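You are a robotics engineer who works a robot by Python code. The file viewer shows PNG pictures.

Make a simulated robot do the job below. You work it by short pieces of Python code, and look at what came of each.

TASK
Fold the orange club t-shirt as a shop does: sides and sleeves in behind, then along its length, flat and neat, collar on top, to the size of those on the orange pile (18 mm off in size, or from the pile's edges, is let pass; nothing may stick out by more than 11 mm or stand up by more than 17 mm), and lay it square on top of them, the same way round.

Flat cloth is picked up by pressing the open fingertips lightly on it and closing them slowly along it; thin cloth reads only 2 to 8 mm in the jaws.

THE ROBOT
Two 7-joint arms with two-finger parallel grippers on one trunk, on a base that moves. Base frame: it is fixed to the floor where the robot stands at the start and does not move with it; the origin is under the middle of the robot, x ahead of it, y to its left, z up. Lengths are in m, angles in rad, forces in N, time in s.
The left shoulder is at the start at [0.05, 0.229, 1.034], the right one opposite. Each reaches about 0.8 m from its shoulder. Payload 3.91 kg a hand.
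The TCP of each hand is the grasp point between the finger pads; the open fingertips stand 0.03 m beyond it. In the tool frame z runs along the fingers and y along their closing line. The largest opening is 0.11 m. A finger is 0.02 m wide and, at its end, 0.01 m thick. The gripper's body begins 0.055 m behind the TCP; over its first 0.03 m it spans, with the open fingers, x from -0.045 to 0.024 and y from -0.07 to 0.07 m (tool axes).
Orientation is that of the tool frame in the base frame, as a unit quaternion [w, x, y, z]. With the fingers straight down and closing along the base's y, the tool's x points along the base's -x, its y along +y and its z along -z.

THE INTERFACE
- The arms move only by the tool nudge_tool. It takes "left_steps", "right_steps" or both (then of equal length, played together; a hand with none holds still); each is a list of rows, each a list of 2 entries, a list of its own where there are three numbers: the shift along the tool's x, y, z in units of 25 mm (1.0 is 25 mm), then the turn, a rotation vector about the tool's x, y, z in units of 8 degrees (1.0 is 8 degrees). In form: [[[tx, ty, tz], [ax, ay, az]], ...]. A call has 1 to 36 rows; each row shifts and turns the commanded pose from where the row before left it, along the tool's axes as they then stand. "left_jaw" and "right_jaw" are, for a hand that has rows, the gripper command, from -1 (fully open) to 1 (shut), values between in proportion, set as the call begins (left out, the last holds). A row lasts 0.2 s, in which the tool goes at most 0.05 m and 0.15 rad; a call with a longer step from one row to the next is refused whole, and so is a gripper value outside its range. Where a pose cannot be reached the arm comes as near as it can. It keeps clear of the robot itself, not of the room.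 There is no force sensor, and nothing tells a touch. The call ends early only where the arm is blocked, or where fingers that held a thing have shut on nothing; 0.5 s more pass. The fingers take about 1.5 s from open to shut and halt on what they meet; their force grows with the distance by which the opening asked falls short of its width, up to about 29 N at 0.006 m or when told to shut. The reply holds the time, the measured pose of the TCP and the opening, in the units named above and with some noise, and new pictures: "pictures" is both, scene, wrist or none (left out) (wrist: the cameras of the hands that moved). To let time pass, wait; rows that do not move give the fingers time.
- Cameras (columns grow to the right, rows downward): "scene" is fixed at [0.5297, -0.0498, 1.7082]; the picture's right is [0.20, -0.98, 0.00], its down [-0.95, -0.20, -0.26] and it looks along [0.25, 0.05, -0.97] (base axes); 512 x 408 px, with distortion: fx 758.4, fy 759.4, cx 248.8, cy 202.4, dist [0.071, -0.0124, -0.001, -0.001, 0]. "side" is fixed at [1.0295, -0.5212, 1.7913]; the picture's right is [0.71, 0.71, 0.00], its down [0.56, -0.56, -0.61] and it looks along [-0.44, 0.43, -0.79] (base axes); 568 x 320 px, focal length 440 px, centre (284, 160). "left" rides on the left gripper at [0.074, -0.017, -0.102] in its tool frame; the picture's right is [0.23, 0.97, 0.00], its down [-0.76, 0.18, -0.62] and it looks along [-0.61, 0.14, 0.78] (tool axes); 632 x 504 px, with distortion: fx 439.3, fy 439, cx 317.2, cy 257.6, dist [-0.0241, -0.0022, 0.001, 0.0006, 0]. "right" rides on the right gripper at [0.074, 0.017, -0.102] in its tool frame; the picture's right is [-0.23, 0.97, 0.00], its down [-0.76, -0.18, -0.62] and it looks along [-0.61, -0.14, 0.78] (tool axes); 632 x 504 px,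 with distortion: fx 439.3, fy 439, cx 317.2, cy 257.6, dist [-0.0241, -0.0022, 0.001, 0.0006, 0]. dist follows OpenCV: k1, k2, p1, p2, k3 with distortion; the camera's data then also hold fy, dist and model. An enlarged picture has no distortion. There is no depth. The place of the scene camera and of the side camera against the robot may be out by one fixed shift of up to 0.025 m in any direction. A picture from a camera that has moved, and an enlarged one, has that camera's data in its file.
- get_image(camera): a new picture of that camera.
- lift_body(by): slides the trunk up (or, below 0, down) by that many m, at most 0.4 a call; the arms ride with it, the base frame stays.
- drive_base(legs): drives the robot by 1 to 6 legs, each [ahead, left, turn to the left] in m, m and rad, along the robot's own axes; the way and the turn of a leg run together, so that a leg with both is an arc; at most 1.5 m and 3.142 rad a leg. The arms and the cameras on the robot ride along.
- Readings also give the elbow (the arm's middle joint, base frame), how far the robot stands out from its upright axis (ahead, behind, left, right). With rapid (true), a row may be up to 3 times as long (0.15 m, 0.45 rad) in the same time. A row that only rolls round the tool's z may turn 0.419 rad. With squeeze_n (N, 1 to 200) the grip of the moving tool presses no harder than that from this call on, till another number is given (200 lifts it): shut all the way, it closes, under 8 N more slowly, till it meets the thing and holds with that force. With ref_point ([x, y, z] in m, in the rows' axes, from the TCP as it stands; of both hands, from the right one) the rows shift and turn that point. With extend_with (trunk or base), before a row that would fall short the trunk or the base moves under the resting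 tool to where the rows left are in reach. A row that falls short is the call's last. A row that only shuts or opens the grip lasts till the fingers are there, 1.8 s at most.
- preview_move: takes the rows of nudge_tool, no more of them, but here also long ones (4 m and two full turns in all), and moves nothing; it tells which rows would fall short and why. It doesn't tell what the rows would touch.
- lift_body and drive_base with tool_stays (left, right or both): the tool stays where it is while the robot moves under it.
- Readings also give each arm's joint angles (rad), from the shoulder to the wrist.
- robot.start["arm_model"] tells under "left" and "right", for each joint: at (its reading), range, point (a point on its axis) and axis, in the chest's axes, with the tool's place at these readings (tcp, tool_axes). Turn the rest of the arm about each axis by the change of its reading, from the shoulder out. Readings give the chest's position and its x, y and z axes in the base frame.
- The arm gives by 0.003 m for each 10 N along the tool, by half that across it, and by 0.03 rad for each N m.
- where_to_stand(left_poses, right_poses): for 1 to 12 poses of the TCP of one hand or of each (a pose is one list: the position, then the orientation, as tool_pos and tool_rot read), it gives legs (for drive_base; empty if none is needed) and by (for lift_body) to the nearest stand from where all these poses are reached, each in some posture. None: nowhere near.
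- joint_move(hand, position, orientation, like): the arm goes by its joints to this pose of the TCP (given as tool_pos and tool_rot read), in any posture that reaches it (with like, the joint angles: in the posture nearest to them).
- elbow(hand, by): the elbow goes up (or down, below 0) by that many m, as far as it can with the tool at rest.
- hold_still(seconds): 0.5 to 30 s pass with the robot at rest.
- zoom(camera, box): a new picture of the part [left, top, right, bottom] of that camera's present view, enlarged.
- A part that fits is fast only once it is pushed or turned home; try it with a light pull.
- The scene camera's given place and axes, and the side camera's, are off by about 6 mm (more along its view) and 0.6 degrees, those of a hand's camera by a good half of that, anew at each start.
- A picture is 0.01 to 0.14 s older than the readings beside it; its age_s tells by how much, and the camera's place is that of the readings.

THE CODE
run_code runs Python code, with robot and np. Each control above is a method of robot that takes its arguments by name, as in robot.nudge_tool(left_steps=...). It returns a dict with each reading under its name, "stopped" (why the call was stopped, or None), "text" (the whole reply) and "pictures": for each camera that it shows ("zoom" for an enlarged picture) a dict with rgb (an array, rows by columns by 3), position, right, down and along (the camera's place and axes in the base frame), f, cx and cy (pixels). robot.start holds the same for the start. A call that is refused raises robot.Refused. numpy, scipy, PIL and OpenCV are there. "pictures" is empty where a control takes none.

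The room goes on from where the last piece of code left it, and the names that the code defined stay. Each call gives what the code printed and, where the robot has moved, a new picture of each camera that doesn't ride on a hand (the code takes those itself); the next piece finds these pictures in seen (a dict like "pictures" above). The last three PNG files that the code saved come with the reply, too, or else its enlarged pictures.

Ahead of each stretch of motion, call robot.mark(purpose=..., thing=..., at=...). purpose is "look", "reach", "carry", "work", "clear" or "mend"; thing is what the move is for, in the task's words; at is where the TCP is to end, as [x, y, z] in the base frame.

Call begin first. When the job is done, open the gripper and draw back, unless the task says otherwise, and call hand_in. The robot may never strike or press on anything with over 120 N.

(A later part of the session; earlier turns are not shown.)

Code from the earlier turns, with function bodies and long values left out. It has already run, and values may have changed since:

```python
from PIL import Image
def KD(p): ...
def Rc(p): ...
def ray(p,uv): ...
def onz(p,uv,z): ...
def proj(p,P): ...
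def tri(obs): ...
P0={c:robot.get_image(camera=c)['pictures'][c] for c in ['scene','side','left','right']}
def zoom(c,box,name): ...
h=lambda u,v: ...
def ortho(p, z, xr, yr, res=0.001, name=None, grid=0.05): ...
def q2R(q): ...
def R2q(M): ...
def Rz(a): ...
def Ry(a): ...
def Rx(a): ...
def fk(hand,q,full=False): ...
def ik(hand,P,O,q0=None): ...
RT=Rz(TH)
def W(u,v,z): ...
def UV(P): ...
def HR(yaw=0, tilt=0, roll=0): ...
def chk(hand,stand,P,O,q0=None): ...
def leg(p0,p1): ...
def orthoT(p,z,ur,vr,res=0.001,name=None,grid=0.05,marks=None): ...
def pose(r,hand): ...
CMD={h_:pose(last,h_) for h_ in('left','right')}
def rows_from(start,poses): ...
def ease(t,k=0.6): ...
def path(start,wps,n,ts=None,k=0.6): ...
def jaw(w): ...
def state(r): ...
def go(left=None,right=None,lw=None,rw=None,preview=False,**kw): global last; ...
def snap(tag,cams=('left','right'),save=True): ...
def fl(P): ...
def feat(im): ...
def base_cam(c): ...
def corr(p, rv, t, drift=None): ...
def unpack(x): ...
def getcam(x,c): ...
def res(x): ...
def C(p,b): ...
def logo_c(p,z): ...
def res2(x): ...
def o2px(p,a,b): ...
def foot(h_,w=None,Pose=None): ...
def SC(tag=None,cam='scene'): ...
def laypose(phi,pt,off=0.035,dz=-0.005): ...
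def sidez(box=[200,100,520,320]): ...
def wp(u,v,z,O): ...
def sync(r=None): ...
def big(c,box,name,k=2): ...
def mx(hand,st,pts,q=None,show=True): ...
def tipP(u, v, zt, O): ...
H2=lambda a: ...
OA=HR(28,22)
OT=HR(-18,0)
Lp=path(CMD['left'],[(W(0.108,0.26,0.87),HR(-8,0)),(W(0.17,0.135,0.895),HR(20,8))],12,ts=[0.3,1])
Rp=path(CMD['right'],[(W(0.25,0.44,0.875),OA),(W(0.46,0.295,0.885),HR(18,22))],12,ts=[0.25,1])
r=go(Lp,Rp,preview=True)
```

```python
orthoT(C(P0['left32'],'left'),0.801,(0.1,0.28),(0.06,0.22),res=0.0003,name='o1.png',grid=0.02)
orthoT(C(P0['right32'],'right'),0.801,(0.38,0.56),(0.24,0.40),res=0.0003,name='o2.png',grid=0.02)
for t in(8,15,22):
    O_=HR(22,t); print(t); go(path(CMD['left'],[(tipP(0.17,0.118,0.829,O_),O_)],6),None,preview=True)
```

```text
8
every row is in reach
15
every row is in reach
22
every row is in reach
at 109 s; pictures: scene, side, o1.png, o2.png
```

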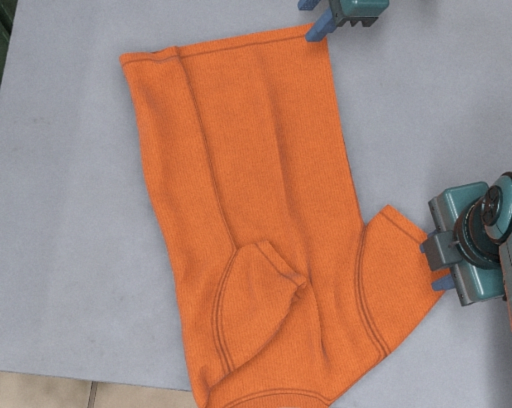

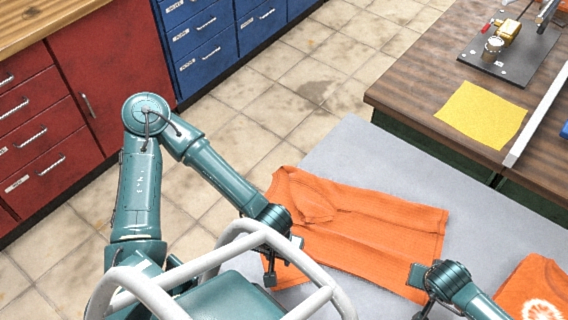

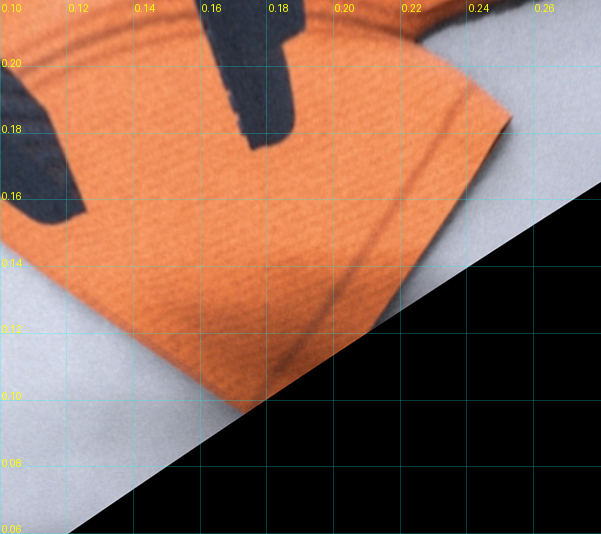

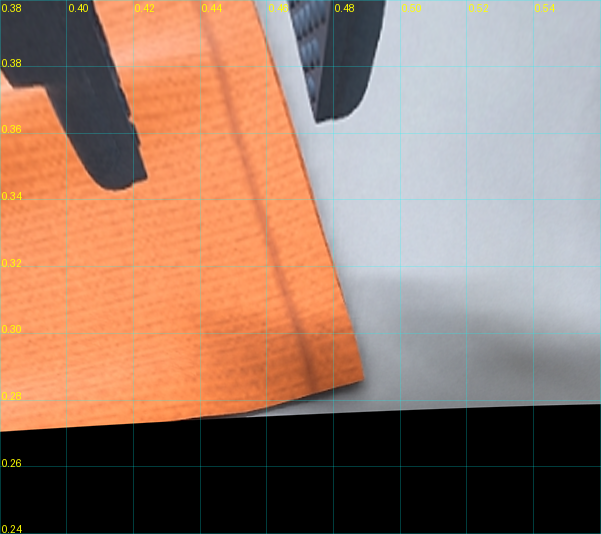

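```python
OL,OR=HR(22,20),HR(16,22)
gL=np.array([0.180,0.118]); gR=np.array([0.4597,0.290])
robot.mark(purpose='reach',thing='orange club t-shirt',at=fl(tipP(*gL,0.83,OL)))
Lp=path(CMD['left'],[(tipP(*gL,0.848,OL),OL),(tipP(*gL,0.8283,OL),OL)],7); Rp=path(CMD['right'],[(tipP(*gR,0.85,OR),OR),(tipP(*gR,0.8322,OR),OR)],7)
r=go(Lp,Rp,preview=True)
if 'every row' in r['text']:
    go(Lp,Rp); snap('33')
```

```text
every row is in reach
left uvz [0.1799 0.1173 0.8319] err mm [-0.5  0.1  2. ] rot 0.2 w 0.0331 q [ 1.86  0.52 -2.24  2.48 -2.1   1.31 -0.7 ]
right uvz [0.4607 0.2879 0.835 ] err mm [ 0.5 -0.2  1.2] rot 0.3 w 0.0328 q [ 1.75  0.66 -2.08  1.95 -1.97  0.96 -1.99]
t 111.0 stopped None chest [ 0.3233 -0.1874  1.0964]
["left joints allow a turn about the tool's z of: [2.443, -4.189]", "right joints allow a turn about the tool's z of: [5.934, -1.222]"]
at 111 s; pictures: scene, side, left.png, right.png
```

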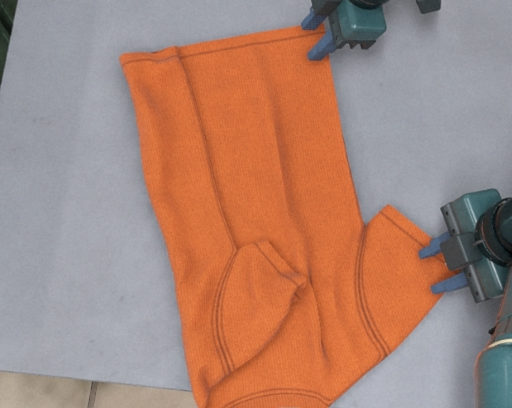

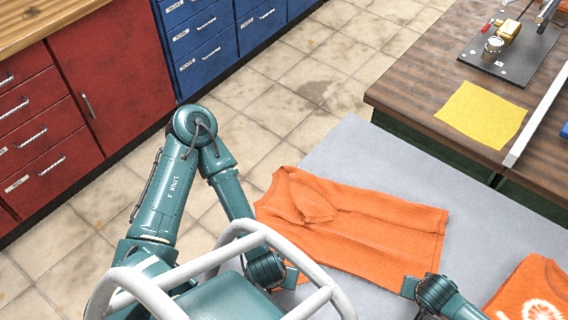

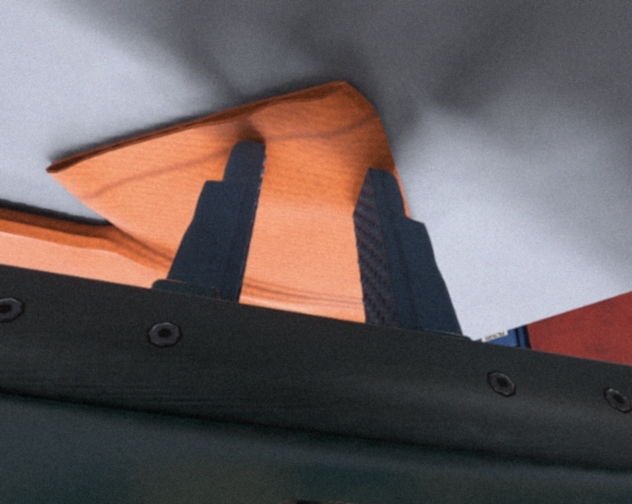

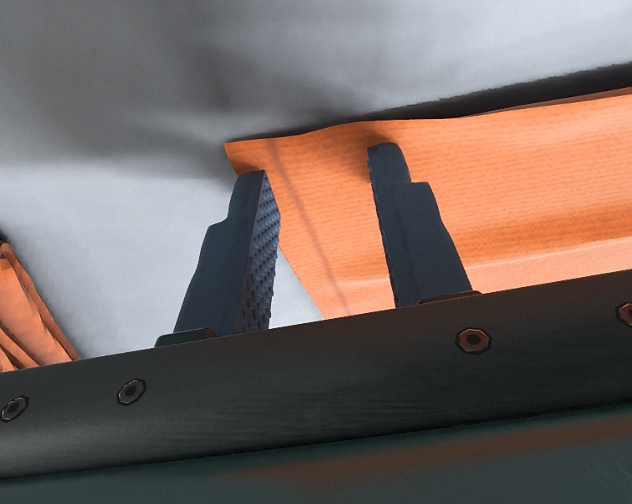

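```python
robot.mark(purpose='work',thing='orange club t-shirt',at=fl(tipP(*gR,0.833,OR)))
eL=np.array([np.cos(np.radians(22)),np.sin(np.radians(22))]); eR=np.array([np.cos(np.radians(16)),np.sin(np.radians(16))])
for w in(0.023,0.013,0.002):
    s=(0.033-max(w,0.005))/2
    go([(tipP(*(gL+0.3*s*eL),0.8288,OL),OL)],[(tipP(*(gR-s*eR),0.832,OR),OR)],lw=w,rw=w)
snap('34')
```

```text
left uvz [0.1814 0.1173 0.8318] err mm [-0.3 -0.4  1.4] rot 0.4 w 0.023 q [ 1.86  0.51 -2.24  2.48 -2.1   1.32 -0.7 ]
right uvz [0.456  0.2867 0.835 ] err mm [0.5 0.  1.4] rot 0.3 w 0.0227 q [ 1.75  0.65 -2.07  1.95 -1.97  0.97 -1.97]
t 111.8 stopped None chest [ 0.3233 -0.1873  1.0962]
["left joints allow a turn about the tool's z of: [2.443, -4.189]", "right joints allow a turn about the tool's z of: [5.934, -1.222]"]
left uvz [0.1826 0.1178 0.8319] err mm [-0.5 -0.5  1.5] rot 0.2 w 0.0131 q [ 1.86  0.51 -2.24  2.47 -2.09  1.31 -0.7 ]
right uvz [0.4511 0.2852 0.8352] err mm [ 0.4 -0.1  1.6] rot 0.2 w 0.0129 q [ 1.75  0.64 -2.07  1.95 -1.96  0.98 -1.97]
t 112.6 stopped None chest [ 0.3234 -0.1872  1.0962]
["left joints allow a turn about the tool's z of: [2.618, -4.189]", "right joints allow a turn about the tool's z of: [5.934, -1.222]"]
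left uvz [0.1841 0.1186 0.8318] err mm [-0.1 -0.2  1.4] rot 0.5 w 0.0034 q [ 1.85  0.5  -2.23  2.47 -2.1   1.32 -0.7 ]
right uvz [0.4474 0.2847 0.8351] err mm [0.6 0.5 1.5] rot 0.2 w 0.0044 q [ 1.74  0.63 -2.06  1.95 -1.97  0.98 -1.96]
t 113.5 stopped None chest [ 0.3234 -0.1873  1.0963]
["left joints allow a turn about the tool's z of: [2.618, -4.189]", "right joints allow a turn about the tool's z of: [5.76, -1.222]"]
at 114 s; pictures: scene, side, left.png, right.png
```

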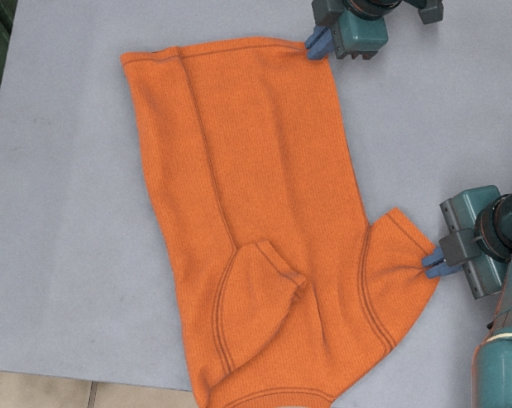

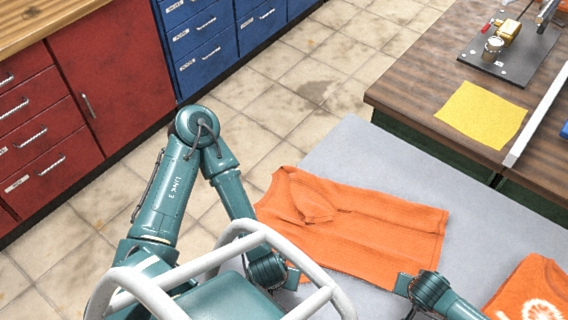

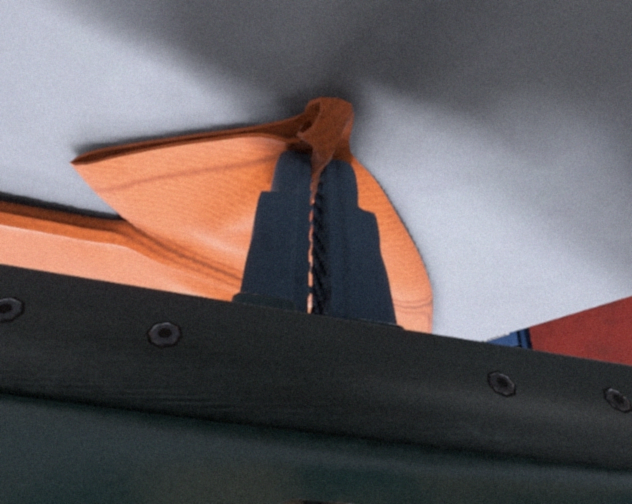

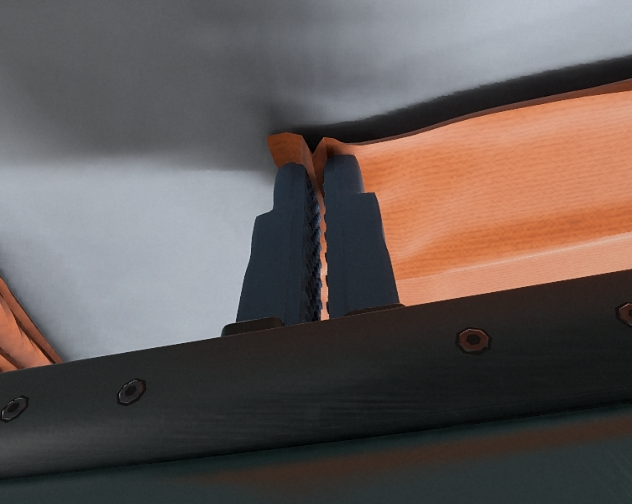

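```python
Lp=path(CMD['left'],[(W(0.19,0.115,0.885),HR(18,8)),(W(0.192,0.118,0.945),HR(12,-3))],10); Rp=path(CMD['right'],[(W(0.47,0.235,0.865),HR(11,15)),(W(0.487,0.175,0.88),HR(6,8))],10)
print([round(float(np.linalg.norm((a[0]+a[1][:,2]*.025)-(b[0]+b[1][:,2]*.025))),3) for a,b in zip(Lp,Rp)])
r=go(Lp,Rp,preview=True)
if 'every row' in r['text']:
    go(Lp,Rp); snap('35'); orthoT(SC(),0.803,(-0.08,0.62),(0.0,0.65),name='o1.png')
```

```text
[0.311, 0.31, 0.309, 0.307, 0.306, 0.306, 0.305, 0.306, 0.307, 0.308]
every row is in reach
left uvz [0.1915 0.1179 0.9449] err mm [-0.5 -0.1 -0.1] rot 0.4 w 0.0034 q [ 2.08  0.74 -1.96  2.31 -1.25  1.3  -1.47]
right uvz [0.4874 0.1752 0.8806] err mm [0.4 0.2 0.6] rot 0.3 w 0.0044 q [ 1.91  0.81 -2.04  2.26 -1.67  1.22 -1.82]
t 116.1 stopped None chest [ 0.3233 -0.1869  1.0962]
["left joints allow a turn about the tool's z of: [1.571, -4.712]", "right joints allow a turn about the tool's z of: [4.887, -1.047]"]
at 116 s; pictures: scene, side, left.png, right.png, o1.png
```

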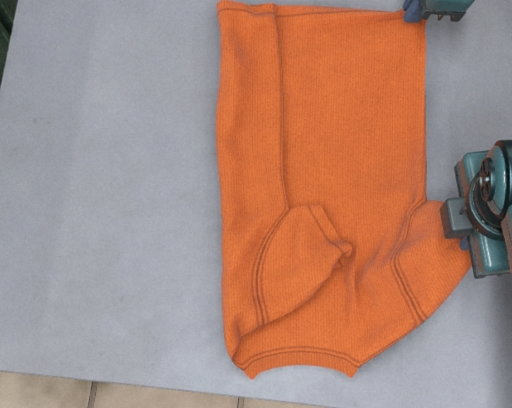

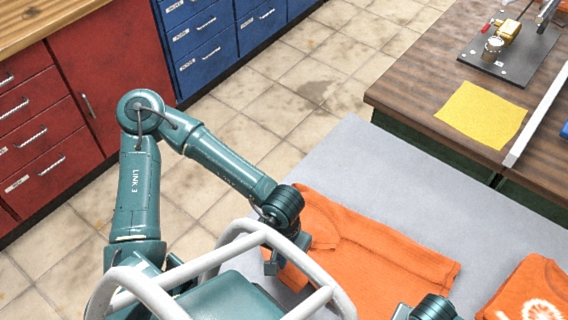

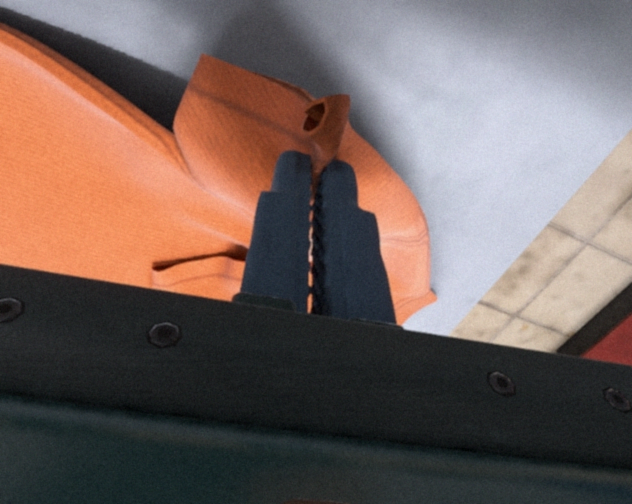

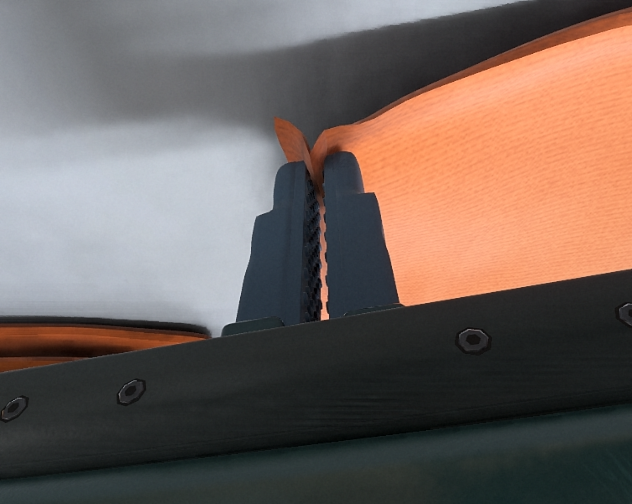

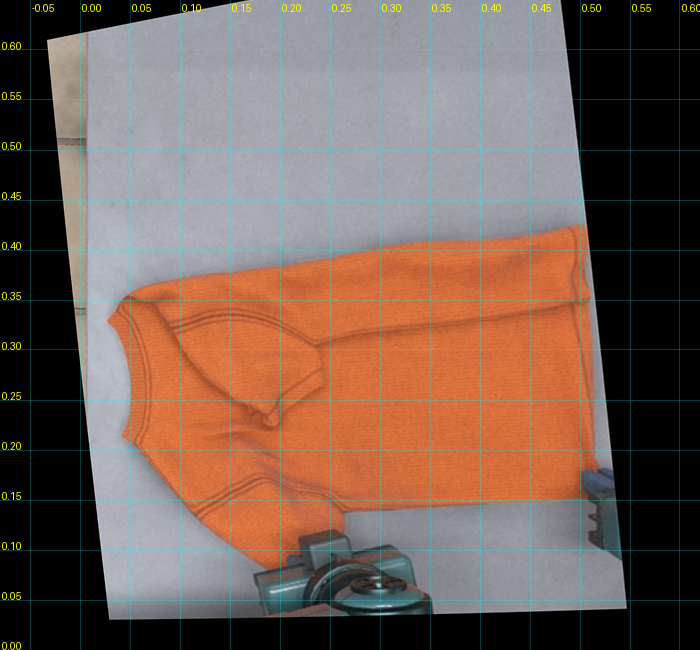

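```python
SO=np.array([0.0355,0.271]); SA=7.3
def SL(s,l):
    a=np.radians(SA); return SO+s*np.array([np.cos(a),np.sin(a)])+l*np.array([-np.sin(a),np.cos(a)])
def toSL(uv):
    a=np.radians(SA); d=np.array(uv)[...,:2]-SO; return np.stack([d@[np.cos(a),np.sin(a)],d@[-np.sin(a),np.cos(a)]],-1)
ZO={'left':0.0,'right':0.004}
def gp(hand,s,l,h,O): return (W(*SL(s,l),0.80+ZO[hand]+h)-O[:,2]*0.025,O)
ts=[0.33,0.67,1]
Lp=path(CMD['left'],[gp('left',0.12,-0.105,0.138,HR(8,-13)),gp('left',0.115,-0.035,0.11,HR(7,-23)),gp('left',0.125,0.008,0.045,HR(7,-32))],13,ts)
Rp=path(CMD['right'],[gp('right',0.428,-0.115,0.066,HR(7,-10)),gp('right',0.422,-0.078,0.06,HR(7,-27)),gp('right',0.432,-0.052,0.036,HR(7,-42))],13,ts)
print([round(float(np.linalg.norm((a[0]+a[1][:,2]*.025)-(b[0]+b[1][:,2]*.025))),3) for a,b in zip(Lp,Rp)])
r=go(Lp,Rp,preview=True)
if 'every row' in r['text']:
    robot.mark(purpose='work',thing='orange club t-shirt',at=fl(Lp[-1][0]))
    go(Lp,Rp); snap('36'); orthoT(SC(),0.806,(-0.08,0.62),(0.0,0.65),name='o1.png')
```

```text
[0.309, 0.311, 0.313, 0.315, 0.316, 0.316, 0.315, 0.314, 0.312, 0.312, 0.312, 0.312, 0.313]
every row is in reach
left uvz [0.1569 0.3073 0.866 ] err mm [ 0.  -0.7 -0.2] rot 0.2 w 0.0034 q [ 1.64  0.4  -1.98  1.05 -0.95  1.7  -2.44]
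right uvz [0.469  0.2906 0.8596] err mm [ 0.5 -0.3  1. ] rot 0.1 w 0.0044 q [ 1.57  0.19 -1.99  0.84 -0.96  1.92 -2.66]
t 119.2 stopped None chest [ 0.3234 -0.1871  1.0969]
["left joints allow a turn about the tool's z of: [0.524, -5.585]", "right joints allow a turn about the tool's z of: [5.76, -0.349]"]
at 119 s; pictures: scene, side, left.png, right.png, o1.png
```

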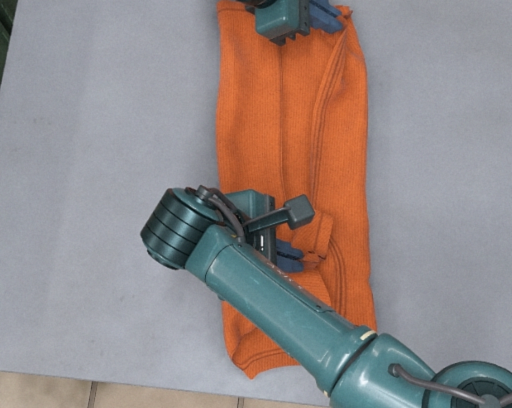

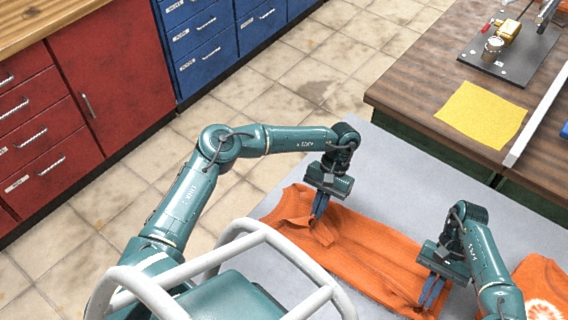

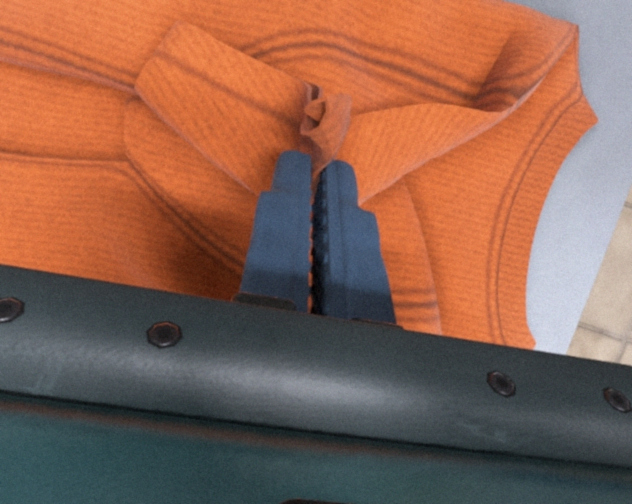

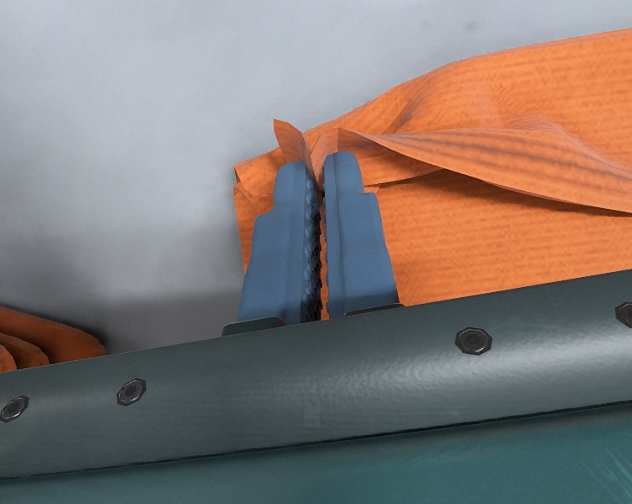

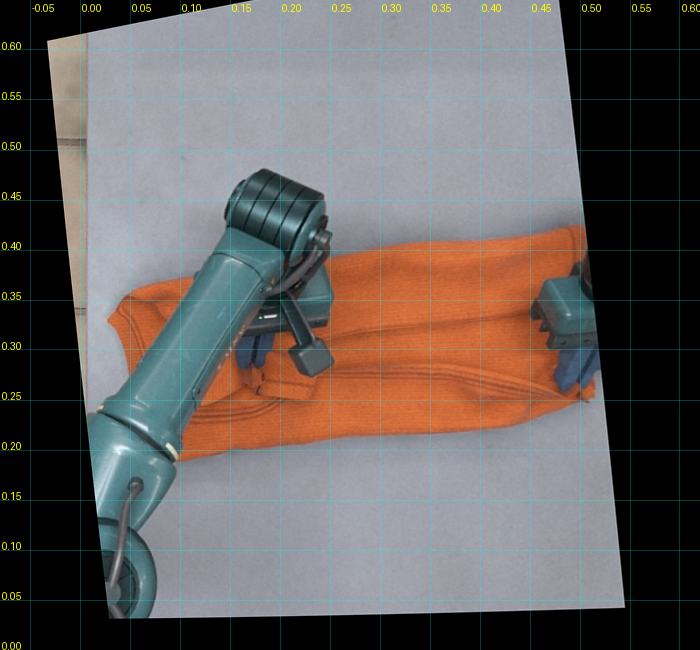

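```python
Lp=path(CMD['left'],[gp('left',0.125,0.003,0.07,HR(7,-42))],3); Rp=path(CMD['right'],[gp('right',0.44,-0.056,0.036,HR(7,-44))],3)
L2=[Lp[-1]]*2+path(Lp[-1],[gp('left',0.125,0.04,0.12,HR(7,-30)),gp('left',0.12,0.03,0.19,HR(7,0))],8)
R2=[Rp[-1]]*2+path(Rp[-1],[gp('right',0.445,-0.01,0.075,HR(7,-32)),gp('right',0.47,-0.01,0.17,HR(7,0))],8)
r=go(Lp+L2,Rp+R2,preview=True)
if 'every row' in r['text']:
    go(Lp,Rp)
    robot.mark(purpose='clear',thing='orange club t-shirt',at=fl(L2[-1][0]))
    go(L2,R2,lw=0.04,rw=0.04); snap('37'); big('side',[240,160,480,320],'z2.png')
```

```text
every row is in reach
left uvz [0.1563 0.3064 0.8888] err mm [-0.8 -0.   0.2] rot 0.2 w 0.0034 q [ 1.61  0.32 -1.96  0.84 -0.87  1.92 -2.5 ]
right uvz [0.4782 0.2886 0.8584] err mm [1.2 0.  0.4] rot 0.1 w 0.0044 q [ 1.55  0.2  -1.99  0.82 -0.96  1.95 -2.69]
t 120.5 stopped None chest [ 0.3232 -0.1869  1.0969]
["left joints allow a turn about the tool's z of: [0.524, -5.585]", "right joints allow a turn about the tool's z of: [5.76, -0.349]"]
left uvz [0.1502 0.3155 1.0147] err mm [-0.5 -0.5 -0.3] rot 0.1 w 0.0404 q [ 2.06  0.61 -1.95  1.54 -1.17  1.51 -2.16]
right uvz [0.5031 0.3204 1.0002] err mm [ 0.1 -0.4  1.2] rot 0.1 w 0.0404 q [ 2.01  0.59 -1.92  1.51 -1.21  1.5  -2.43]
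t 123.8 stopped None chest [ 0.3234 -0.1867  1.0955]
["left joints allow a turn about the tool's z of: [0.873, -5.411]", "right joints allow a turn about the tool's z of: [5.585, -0.524]"]
at 124 s; pictures: scene, side, left.png, right.png, z2.png
```

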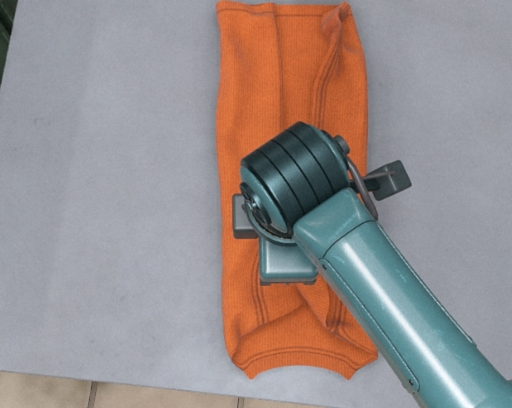

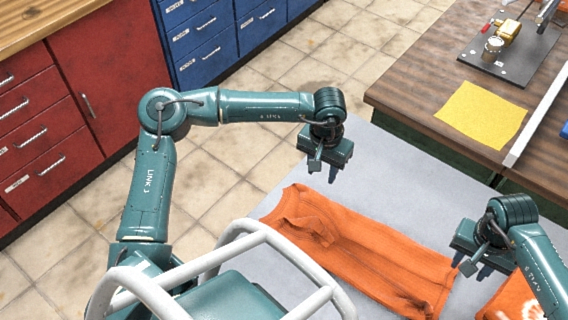

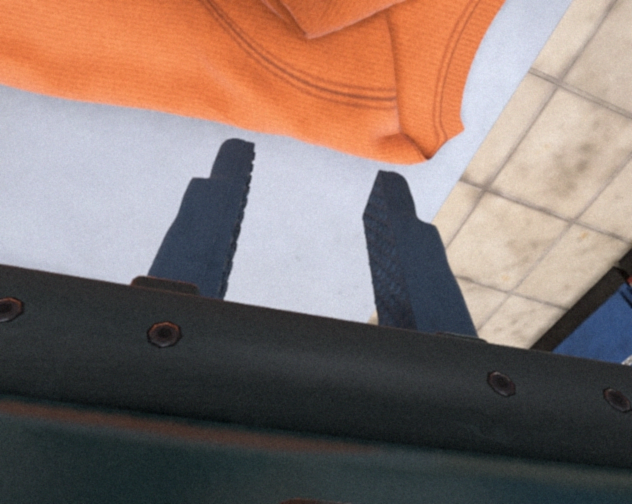

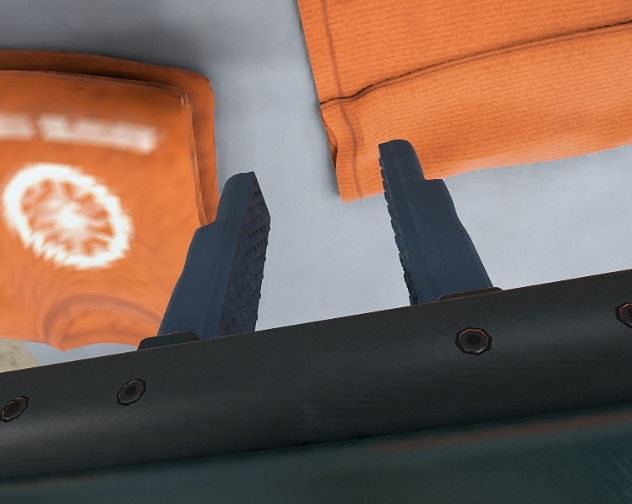

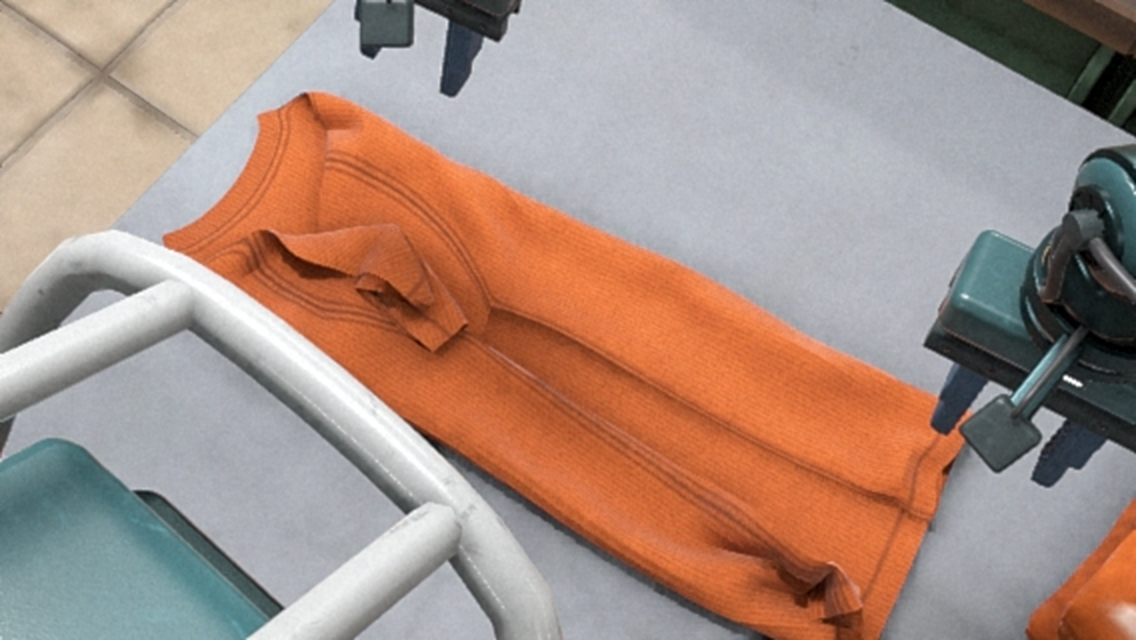

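```python
Lp=path(CMD['left'],[(W(0.175,0.20,0.915),HR(7,8))],6); Rp=path(CMD['right'],[(W(0.485,0.215,0.895),HR(7,8))],6)
robot.mark(purpose='mend',thing='orange club t-shirt',at=fl(Lp[-1][0]))
go(Lp,Rp); snap('38'); za=big('scene',[215,170,395,390],'z1.png'); zb=big('scene',[270,0,395,100],'z2.png')
```

```text
left uvz [0.1741 0.1998 0.9147] err mm [-0.9 -0.2 -0.3] rot 0.4 w 0.0404 q [ 2.05  0.72 -2.08  2.17 -1.51  1.22 -1.64]
right uvz [0.4853 0.2147 0.8958] err mm [ 0.3 -0.3  0.8] rot 0.4 w 0.0404 q [ 1.96  0.75 -2.06  2.12 -1.57  1.19 -1.95]
t 125.5 stopped None chest [ 0.3234 -0.1869  1.0952]
["left joints allow a turn about the tool's z of: [1.222, -4.712]", "right joints allow a turn about the tool's z of: [4.887, -1.047]"]
at 126 s; pictures: scene, side, right.png, z1.png, z2.png
```

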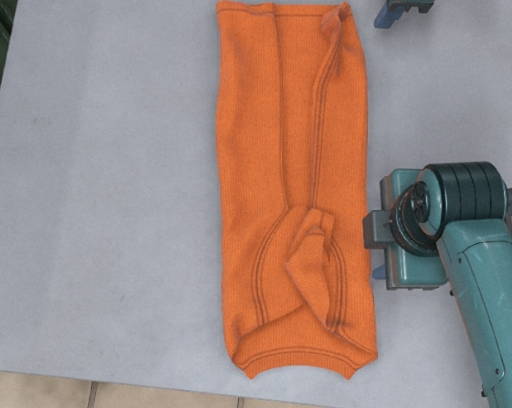

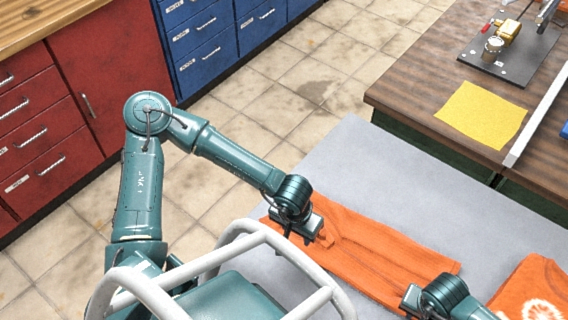

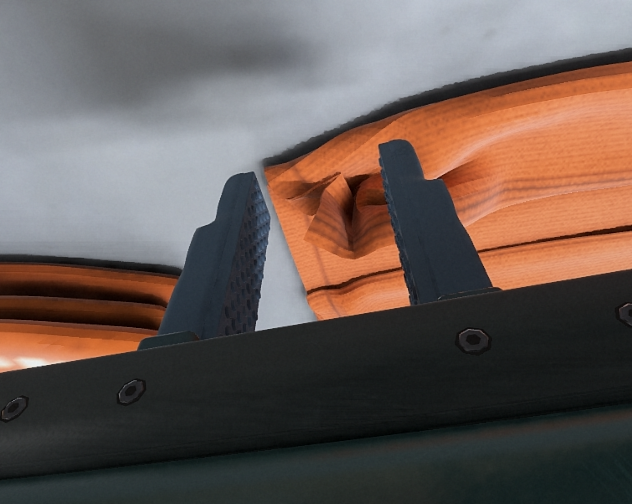

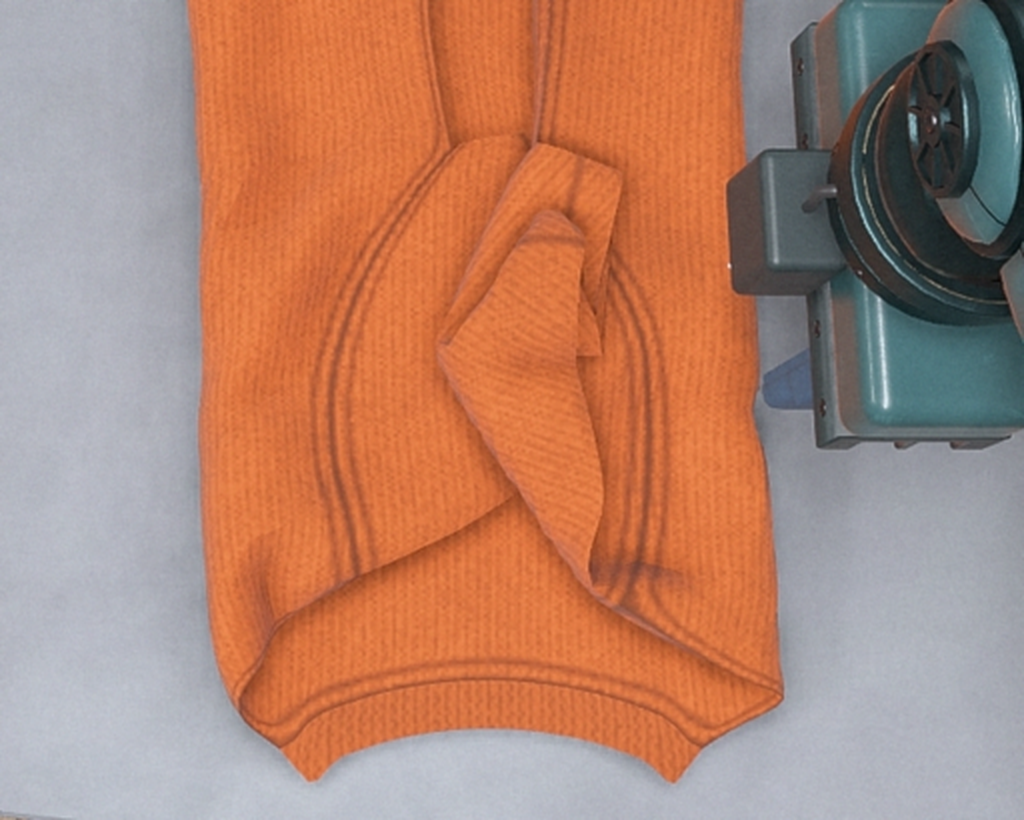

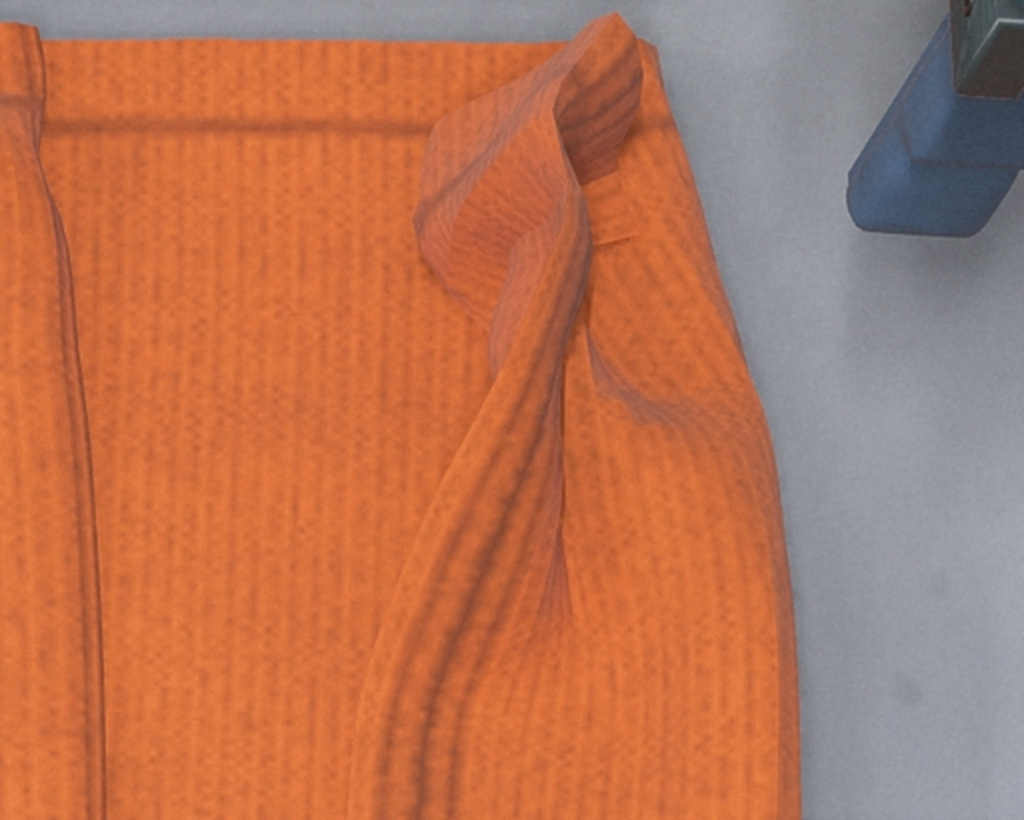

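```python
zl=big('left',[130,40,510,320],'z1.png'); zr=big('right',[240,110,490,310],'z2.png')
Image.fromarray(P0['left38']['rgb']).save('left.png')
```

```text
at 126 s; pictures: z1.png, z2.png, left.png
```

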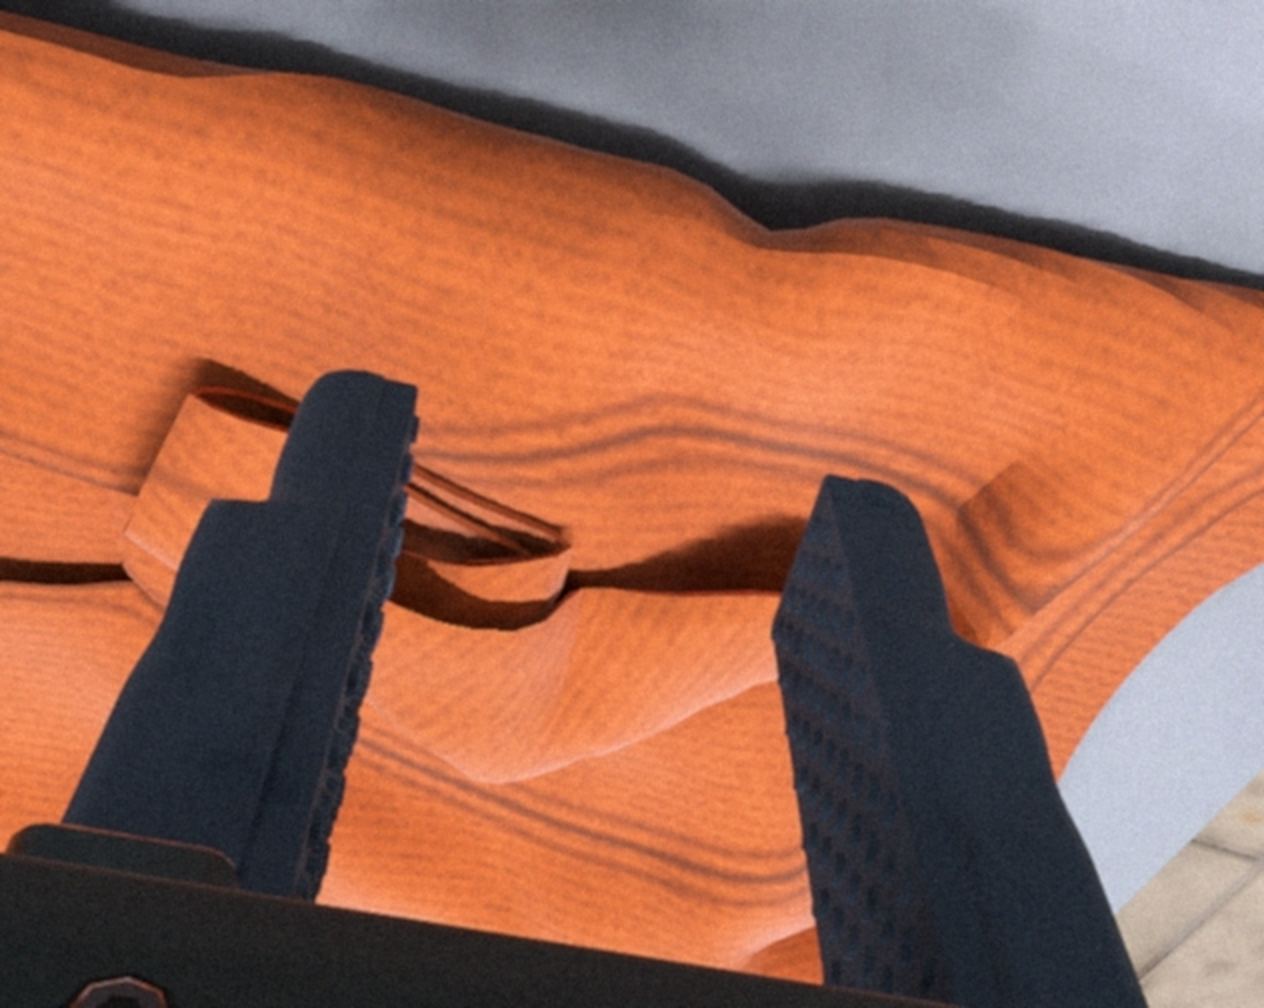

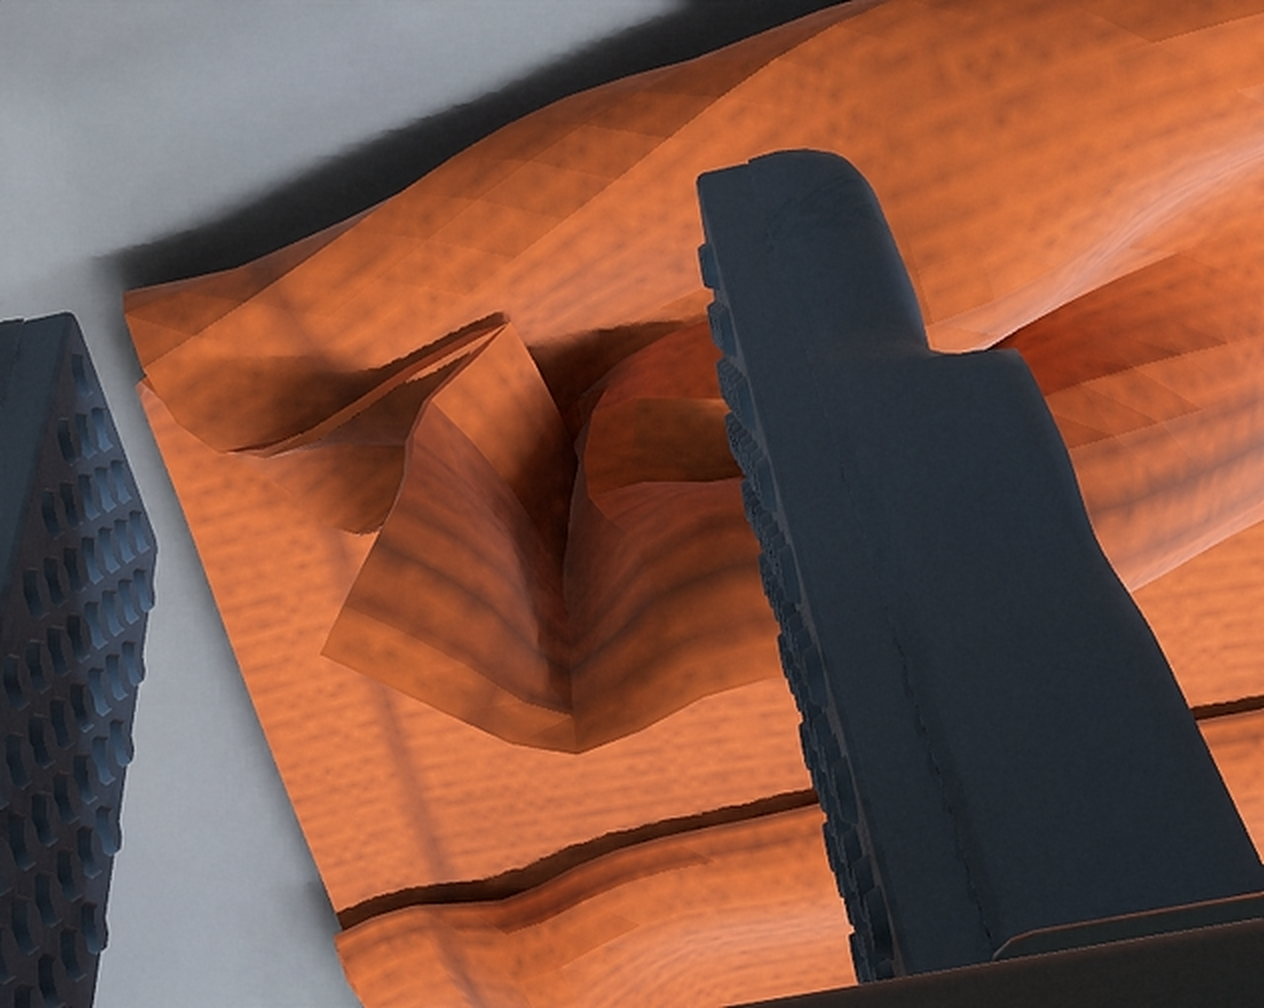

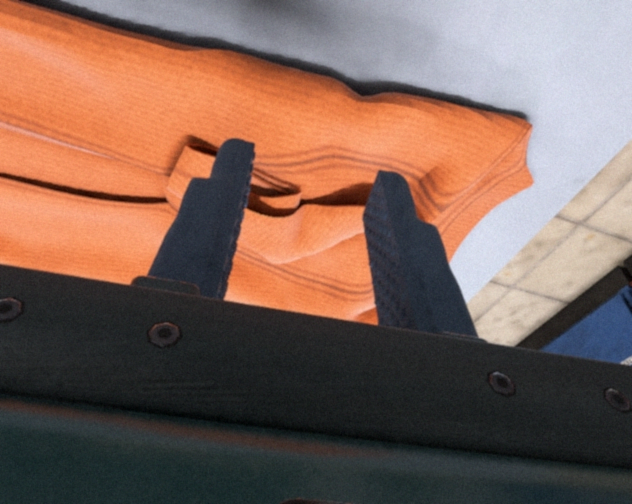

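```python
for nm,o in dict(apex=[(za,(440,345)),(zl,(490,782))],cufflow=[(za,(625,172)),(zl,(195,390))],pleatend=[(za,(600,355)),(zl,(567,540))],armpitB=[(za,(540,143)),(zl,(127,535))],shoulderB=[(za,(630,605)),(zl,(1020,620))],
  corner=[(zb,(615,12)),(zr,(322,655))],seampleat=[(zb,(555,110)),(zr,(578,752))],foldend=[(zb,(655,45)),(zr,(125,292))],hemfold=[(zb,(630,240)),(zr,(505,315))]).items():
    X,e_=tri([(p,H2(a)) for p,a in o]); print(nm,UV(X).round(4),e_)
orthoT(SC(),0.815,(0.0,0.56),(0.15,0.46),res=0.0005,name='o1.png',grid=0.02);
```

```text
apex [0.1623 0.3036 0.8317] [0.0004, 0.0004]
cufflow [0.2257 0.2493 0.8218] [0.0005, 0.0005]
pleatend [0.1655 0.2528 0.8248] [0.0, 0.0]
armpitB [0.2316 0.2775 0.8251] [0.0004, 0.0004]
shoulderB [0.0902 0.2389 0.826 ] [0.0022, 0.0022]
corner [0.4963 0.2615 0.8491] [0.0002, 0.0002]
seampleat [0.4749 0.2698 0.8559] [0.0002, 0.0002]
foldend [0.5145 0.2509 0.8073] [0.0006, 0.0006]
hemfold [0.4772 0.2532 0.8138] [0.0003, 0.0003]
at 126 s; pictures: o1.png
```

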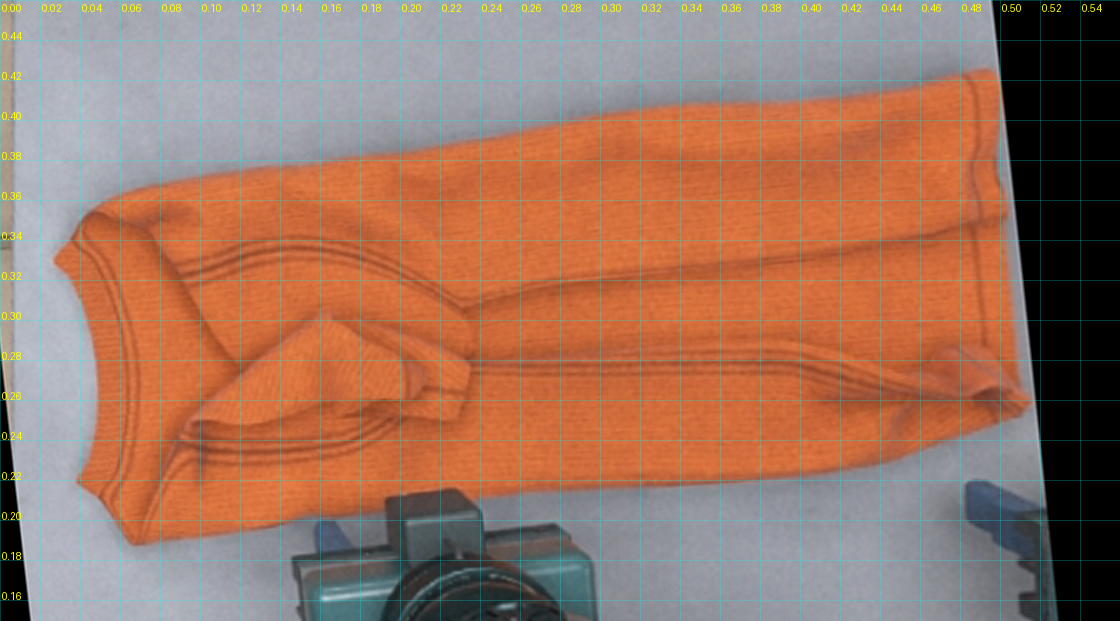

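```python
OA=HR(12,8,25); OP=HR(3,0)
print(OA[:,2]@RT)
Rp=path(CMD['right'],[(W(0.40,0.225,0.885),HR(10,8,12)),(W(0.315,0.24,0.865),OA),(W(0.312,0.242,0.8335),OA)],11)
Lp=path(CMD['left'],[(W(0.173,0.212,0.87),HR(4,3)),(W(0.172,0.222,0.8445),OP)],11)
r=go(Lp,Rp,preview=True)
if 'every row' in r['text']:
    robot.mark(purpose='mend',thing='orange club t-shirt',at=fl(W(0.168,0.365,0.838)))
    go(Lp,Rp,lw=0.04,rw=0.003); snap('39')
```

```text
[-0.4396077   0.03551006 -0.89748766]
every row is in reach
left uvz [0.1714 0.2222 0.8448] err mm [-0.6  0.2  0.3] rot 0.2 w 0.0404 q [ 1.85  0.67 -2.12  1.97 -1.5   1.14 -1.85]
right uvz [0.3124 0.2418 0.8376] err mm [ 0.4 -0.2  4.1] rot 0.2 w 0.0022 q [ 1.61  0.43 -1.9   1.78 -1.51  0.8  -2.1 ]
t 128.1 stopped None chest [ 0.3235 -0.1873  1.0962]
["left joints allow a turn about the tool's z of: [1.047, -4.887]", "right joints allow a turn about the tool's z of: [5.76, -0.873]"]
at 130 s; pictures: scene, side, left.png, right.png
```

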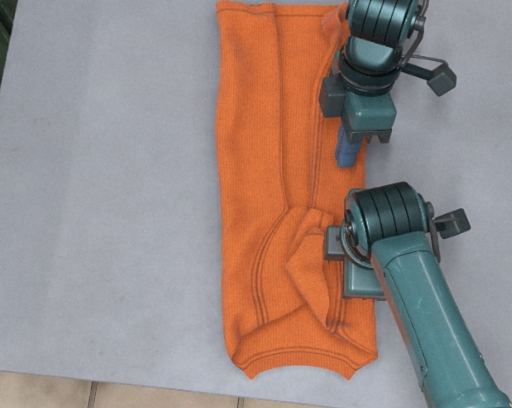

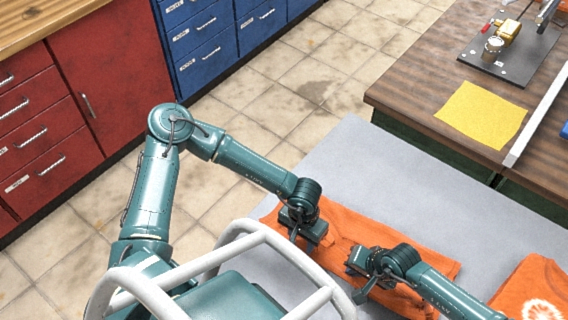

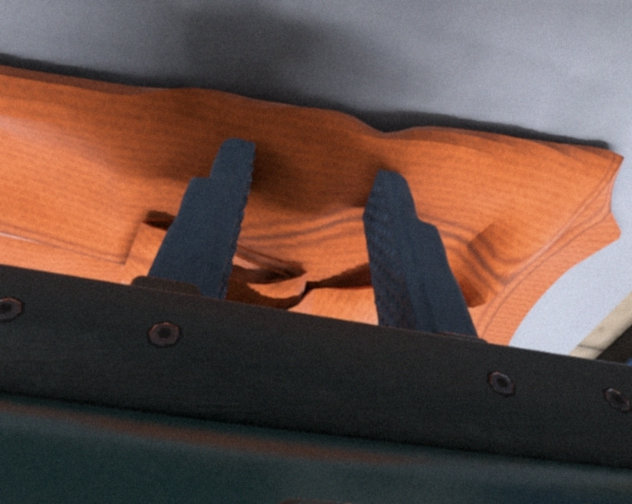

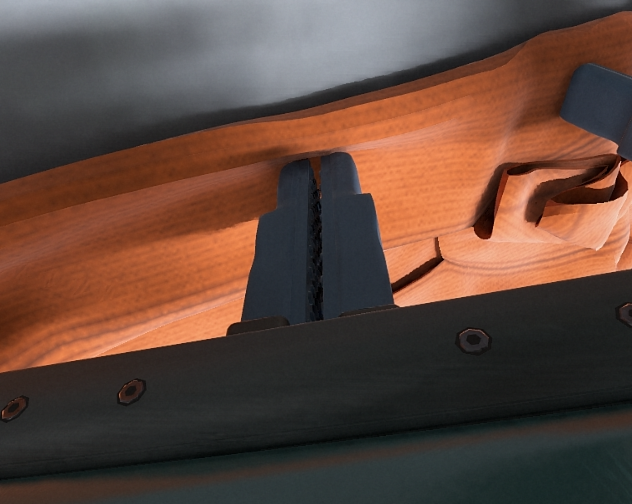

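```python
go(path(CMD['left'],[(W(0.169,0.295,0.8445),OP)],7,k=0.2),None); snap('40'); big('side',[250,160,400,265],'z2.png');
```

```text
left uvz [0.1685 0.2948 0.8446] err mm [-0.5 -0.2  0.1] rot 0.1 w 0.0404 q [ 1.8   0.58 -2.08  1.66 -1.4   1.18 -2.08]
right uvz [0.3123 0.2418 0.8376] err mm [ 0.3 -0.2  4.1] rot 0.3 w 0.0022 q [ 1.61  0.43 -1.9   1.78 -1.5   0.8  -2.1 ]
t 133.3 stopped None chest [ 0.3232 -0.1875  1.0955]
["left joints allow a turn about the tool's z of: [0.873, -5.236]"]
at 134 s; pictures: scene, side, left.png, right.png, z2.png
```

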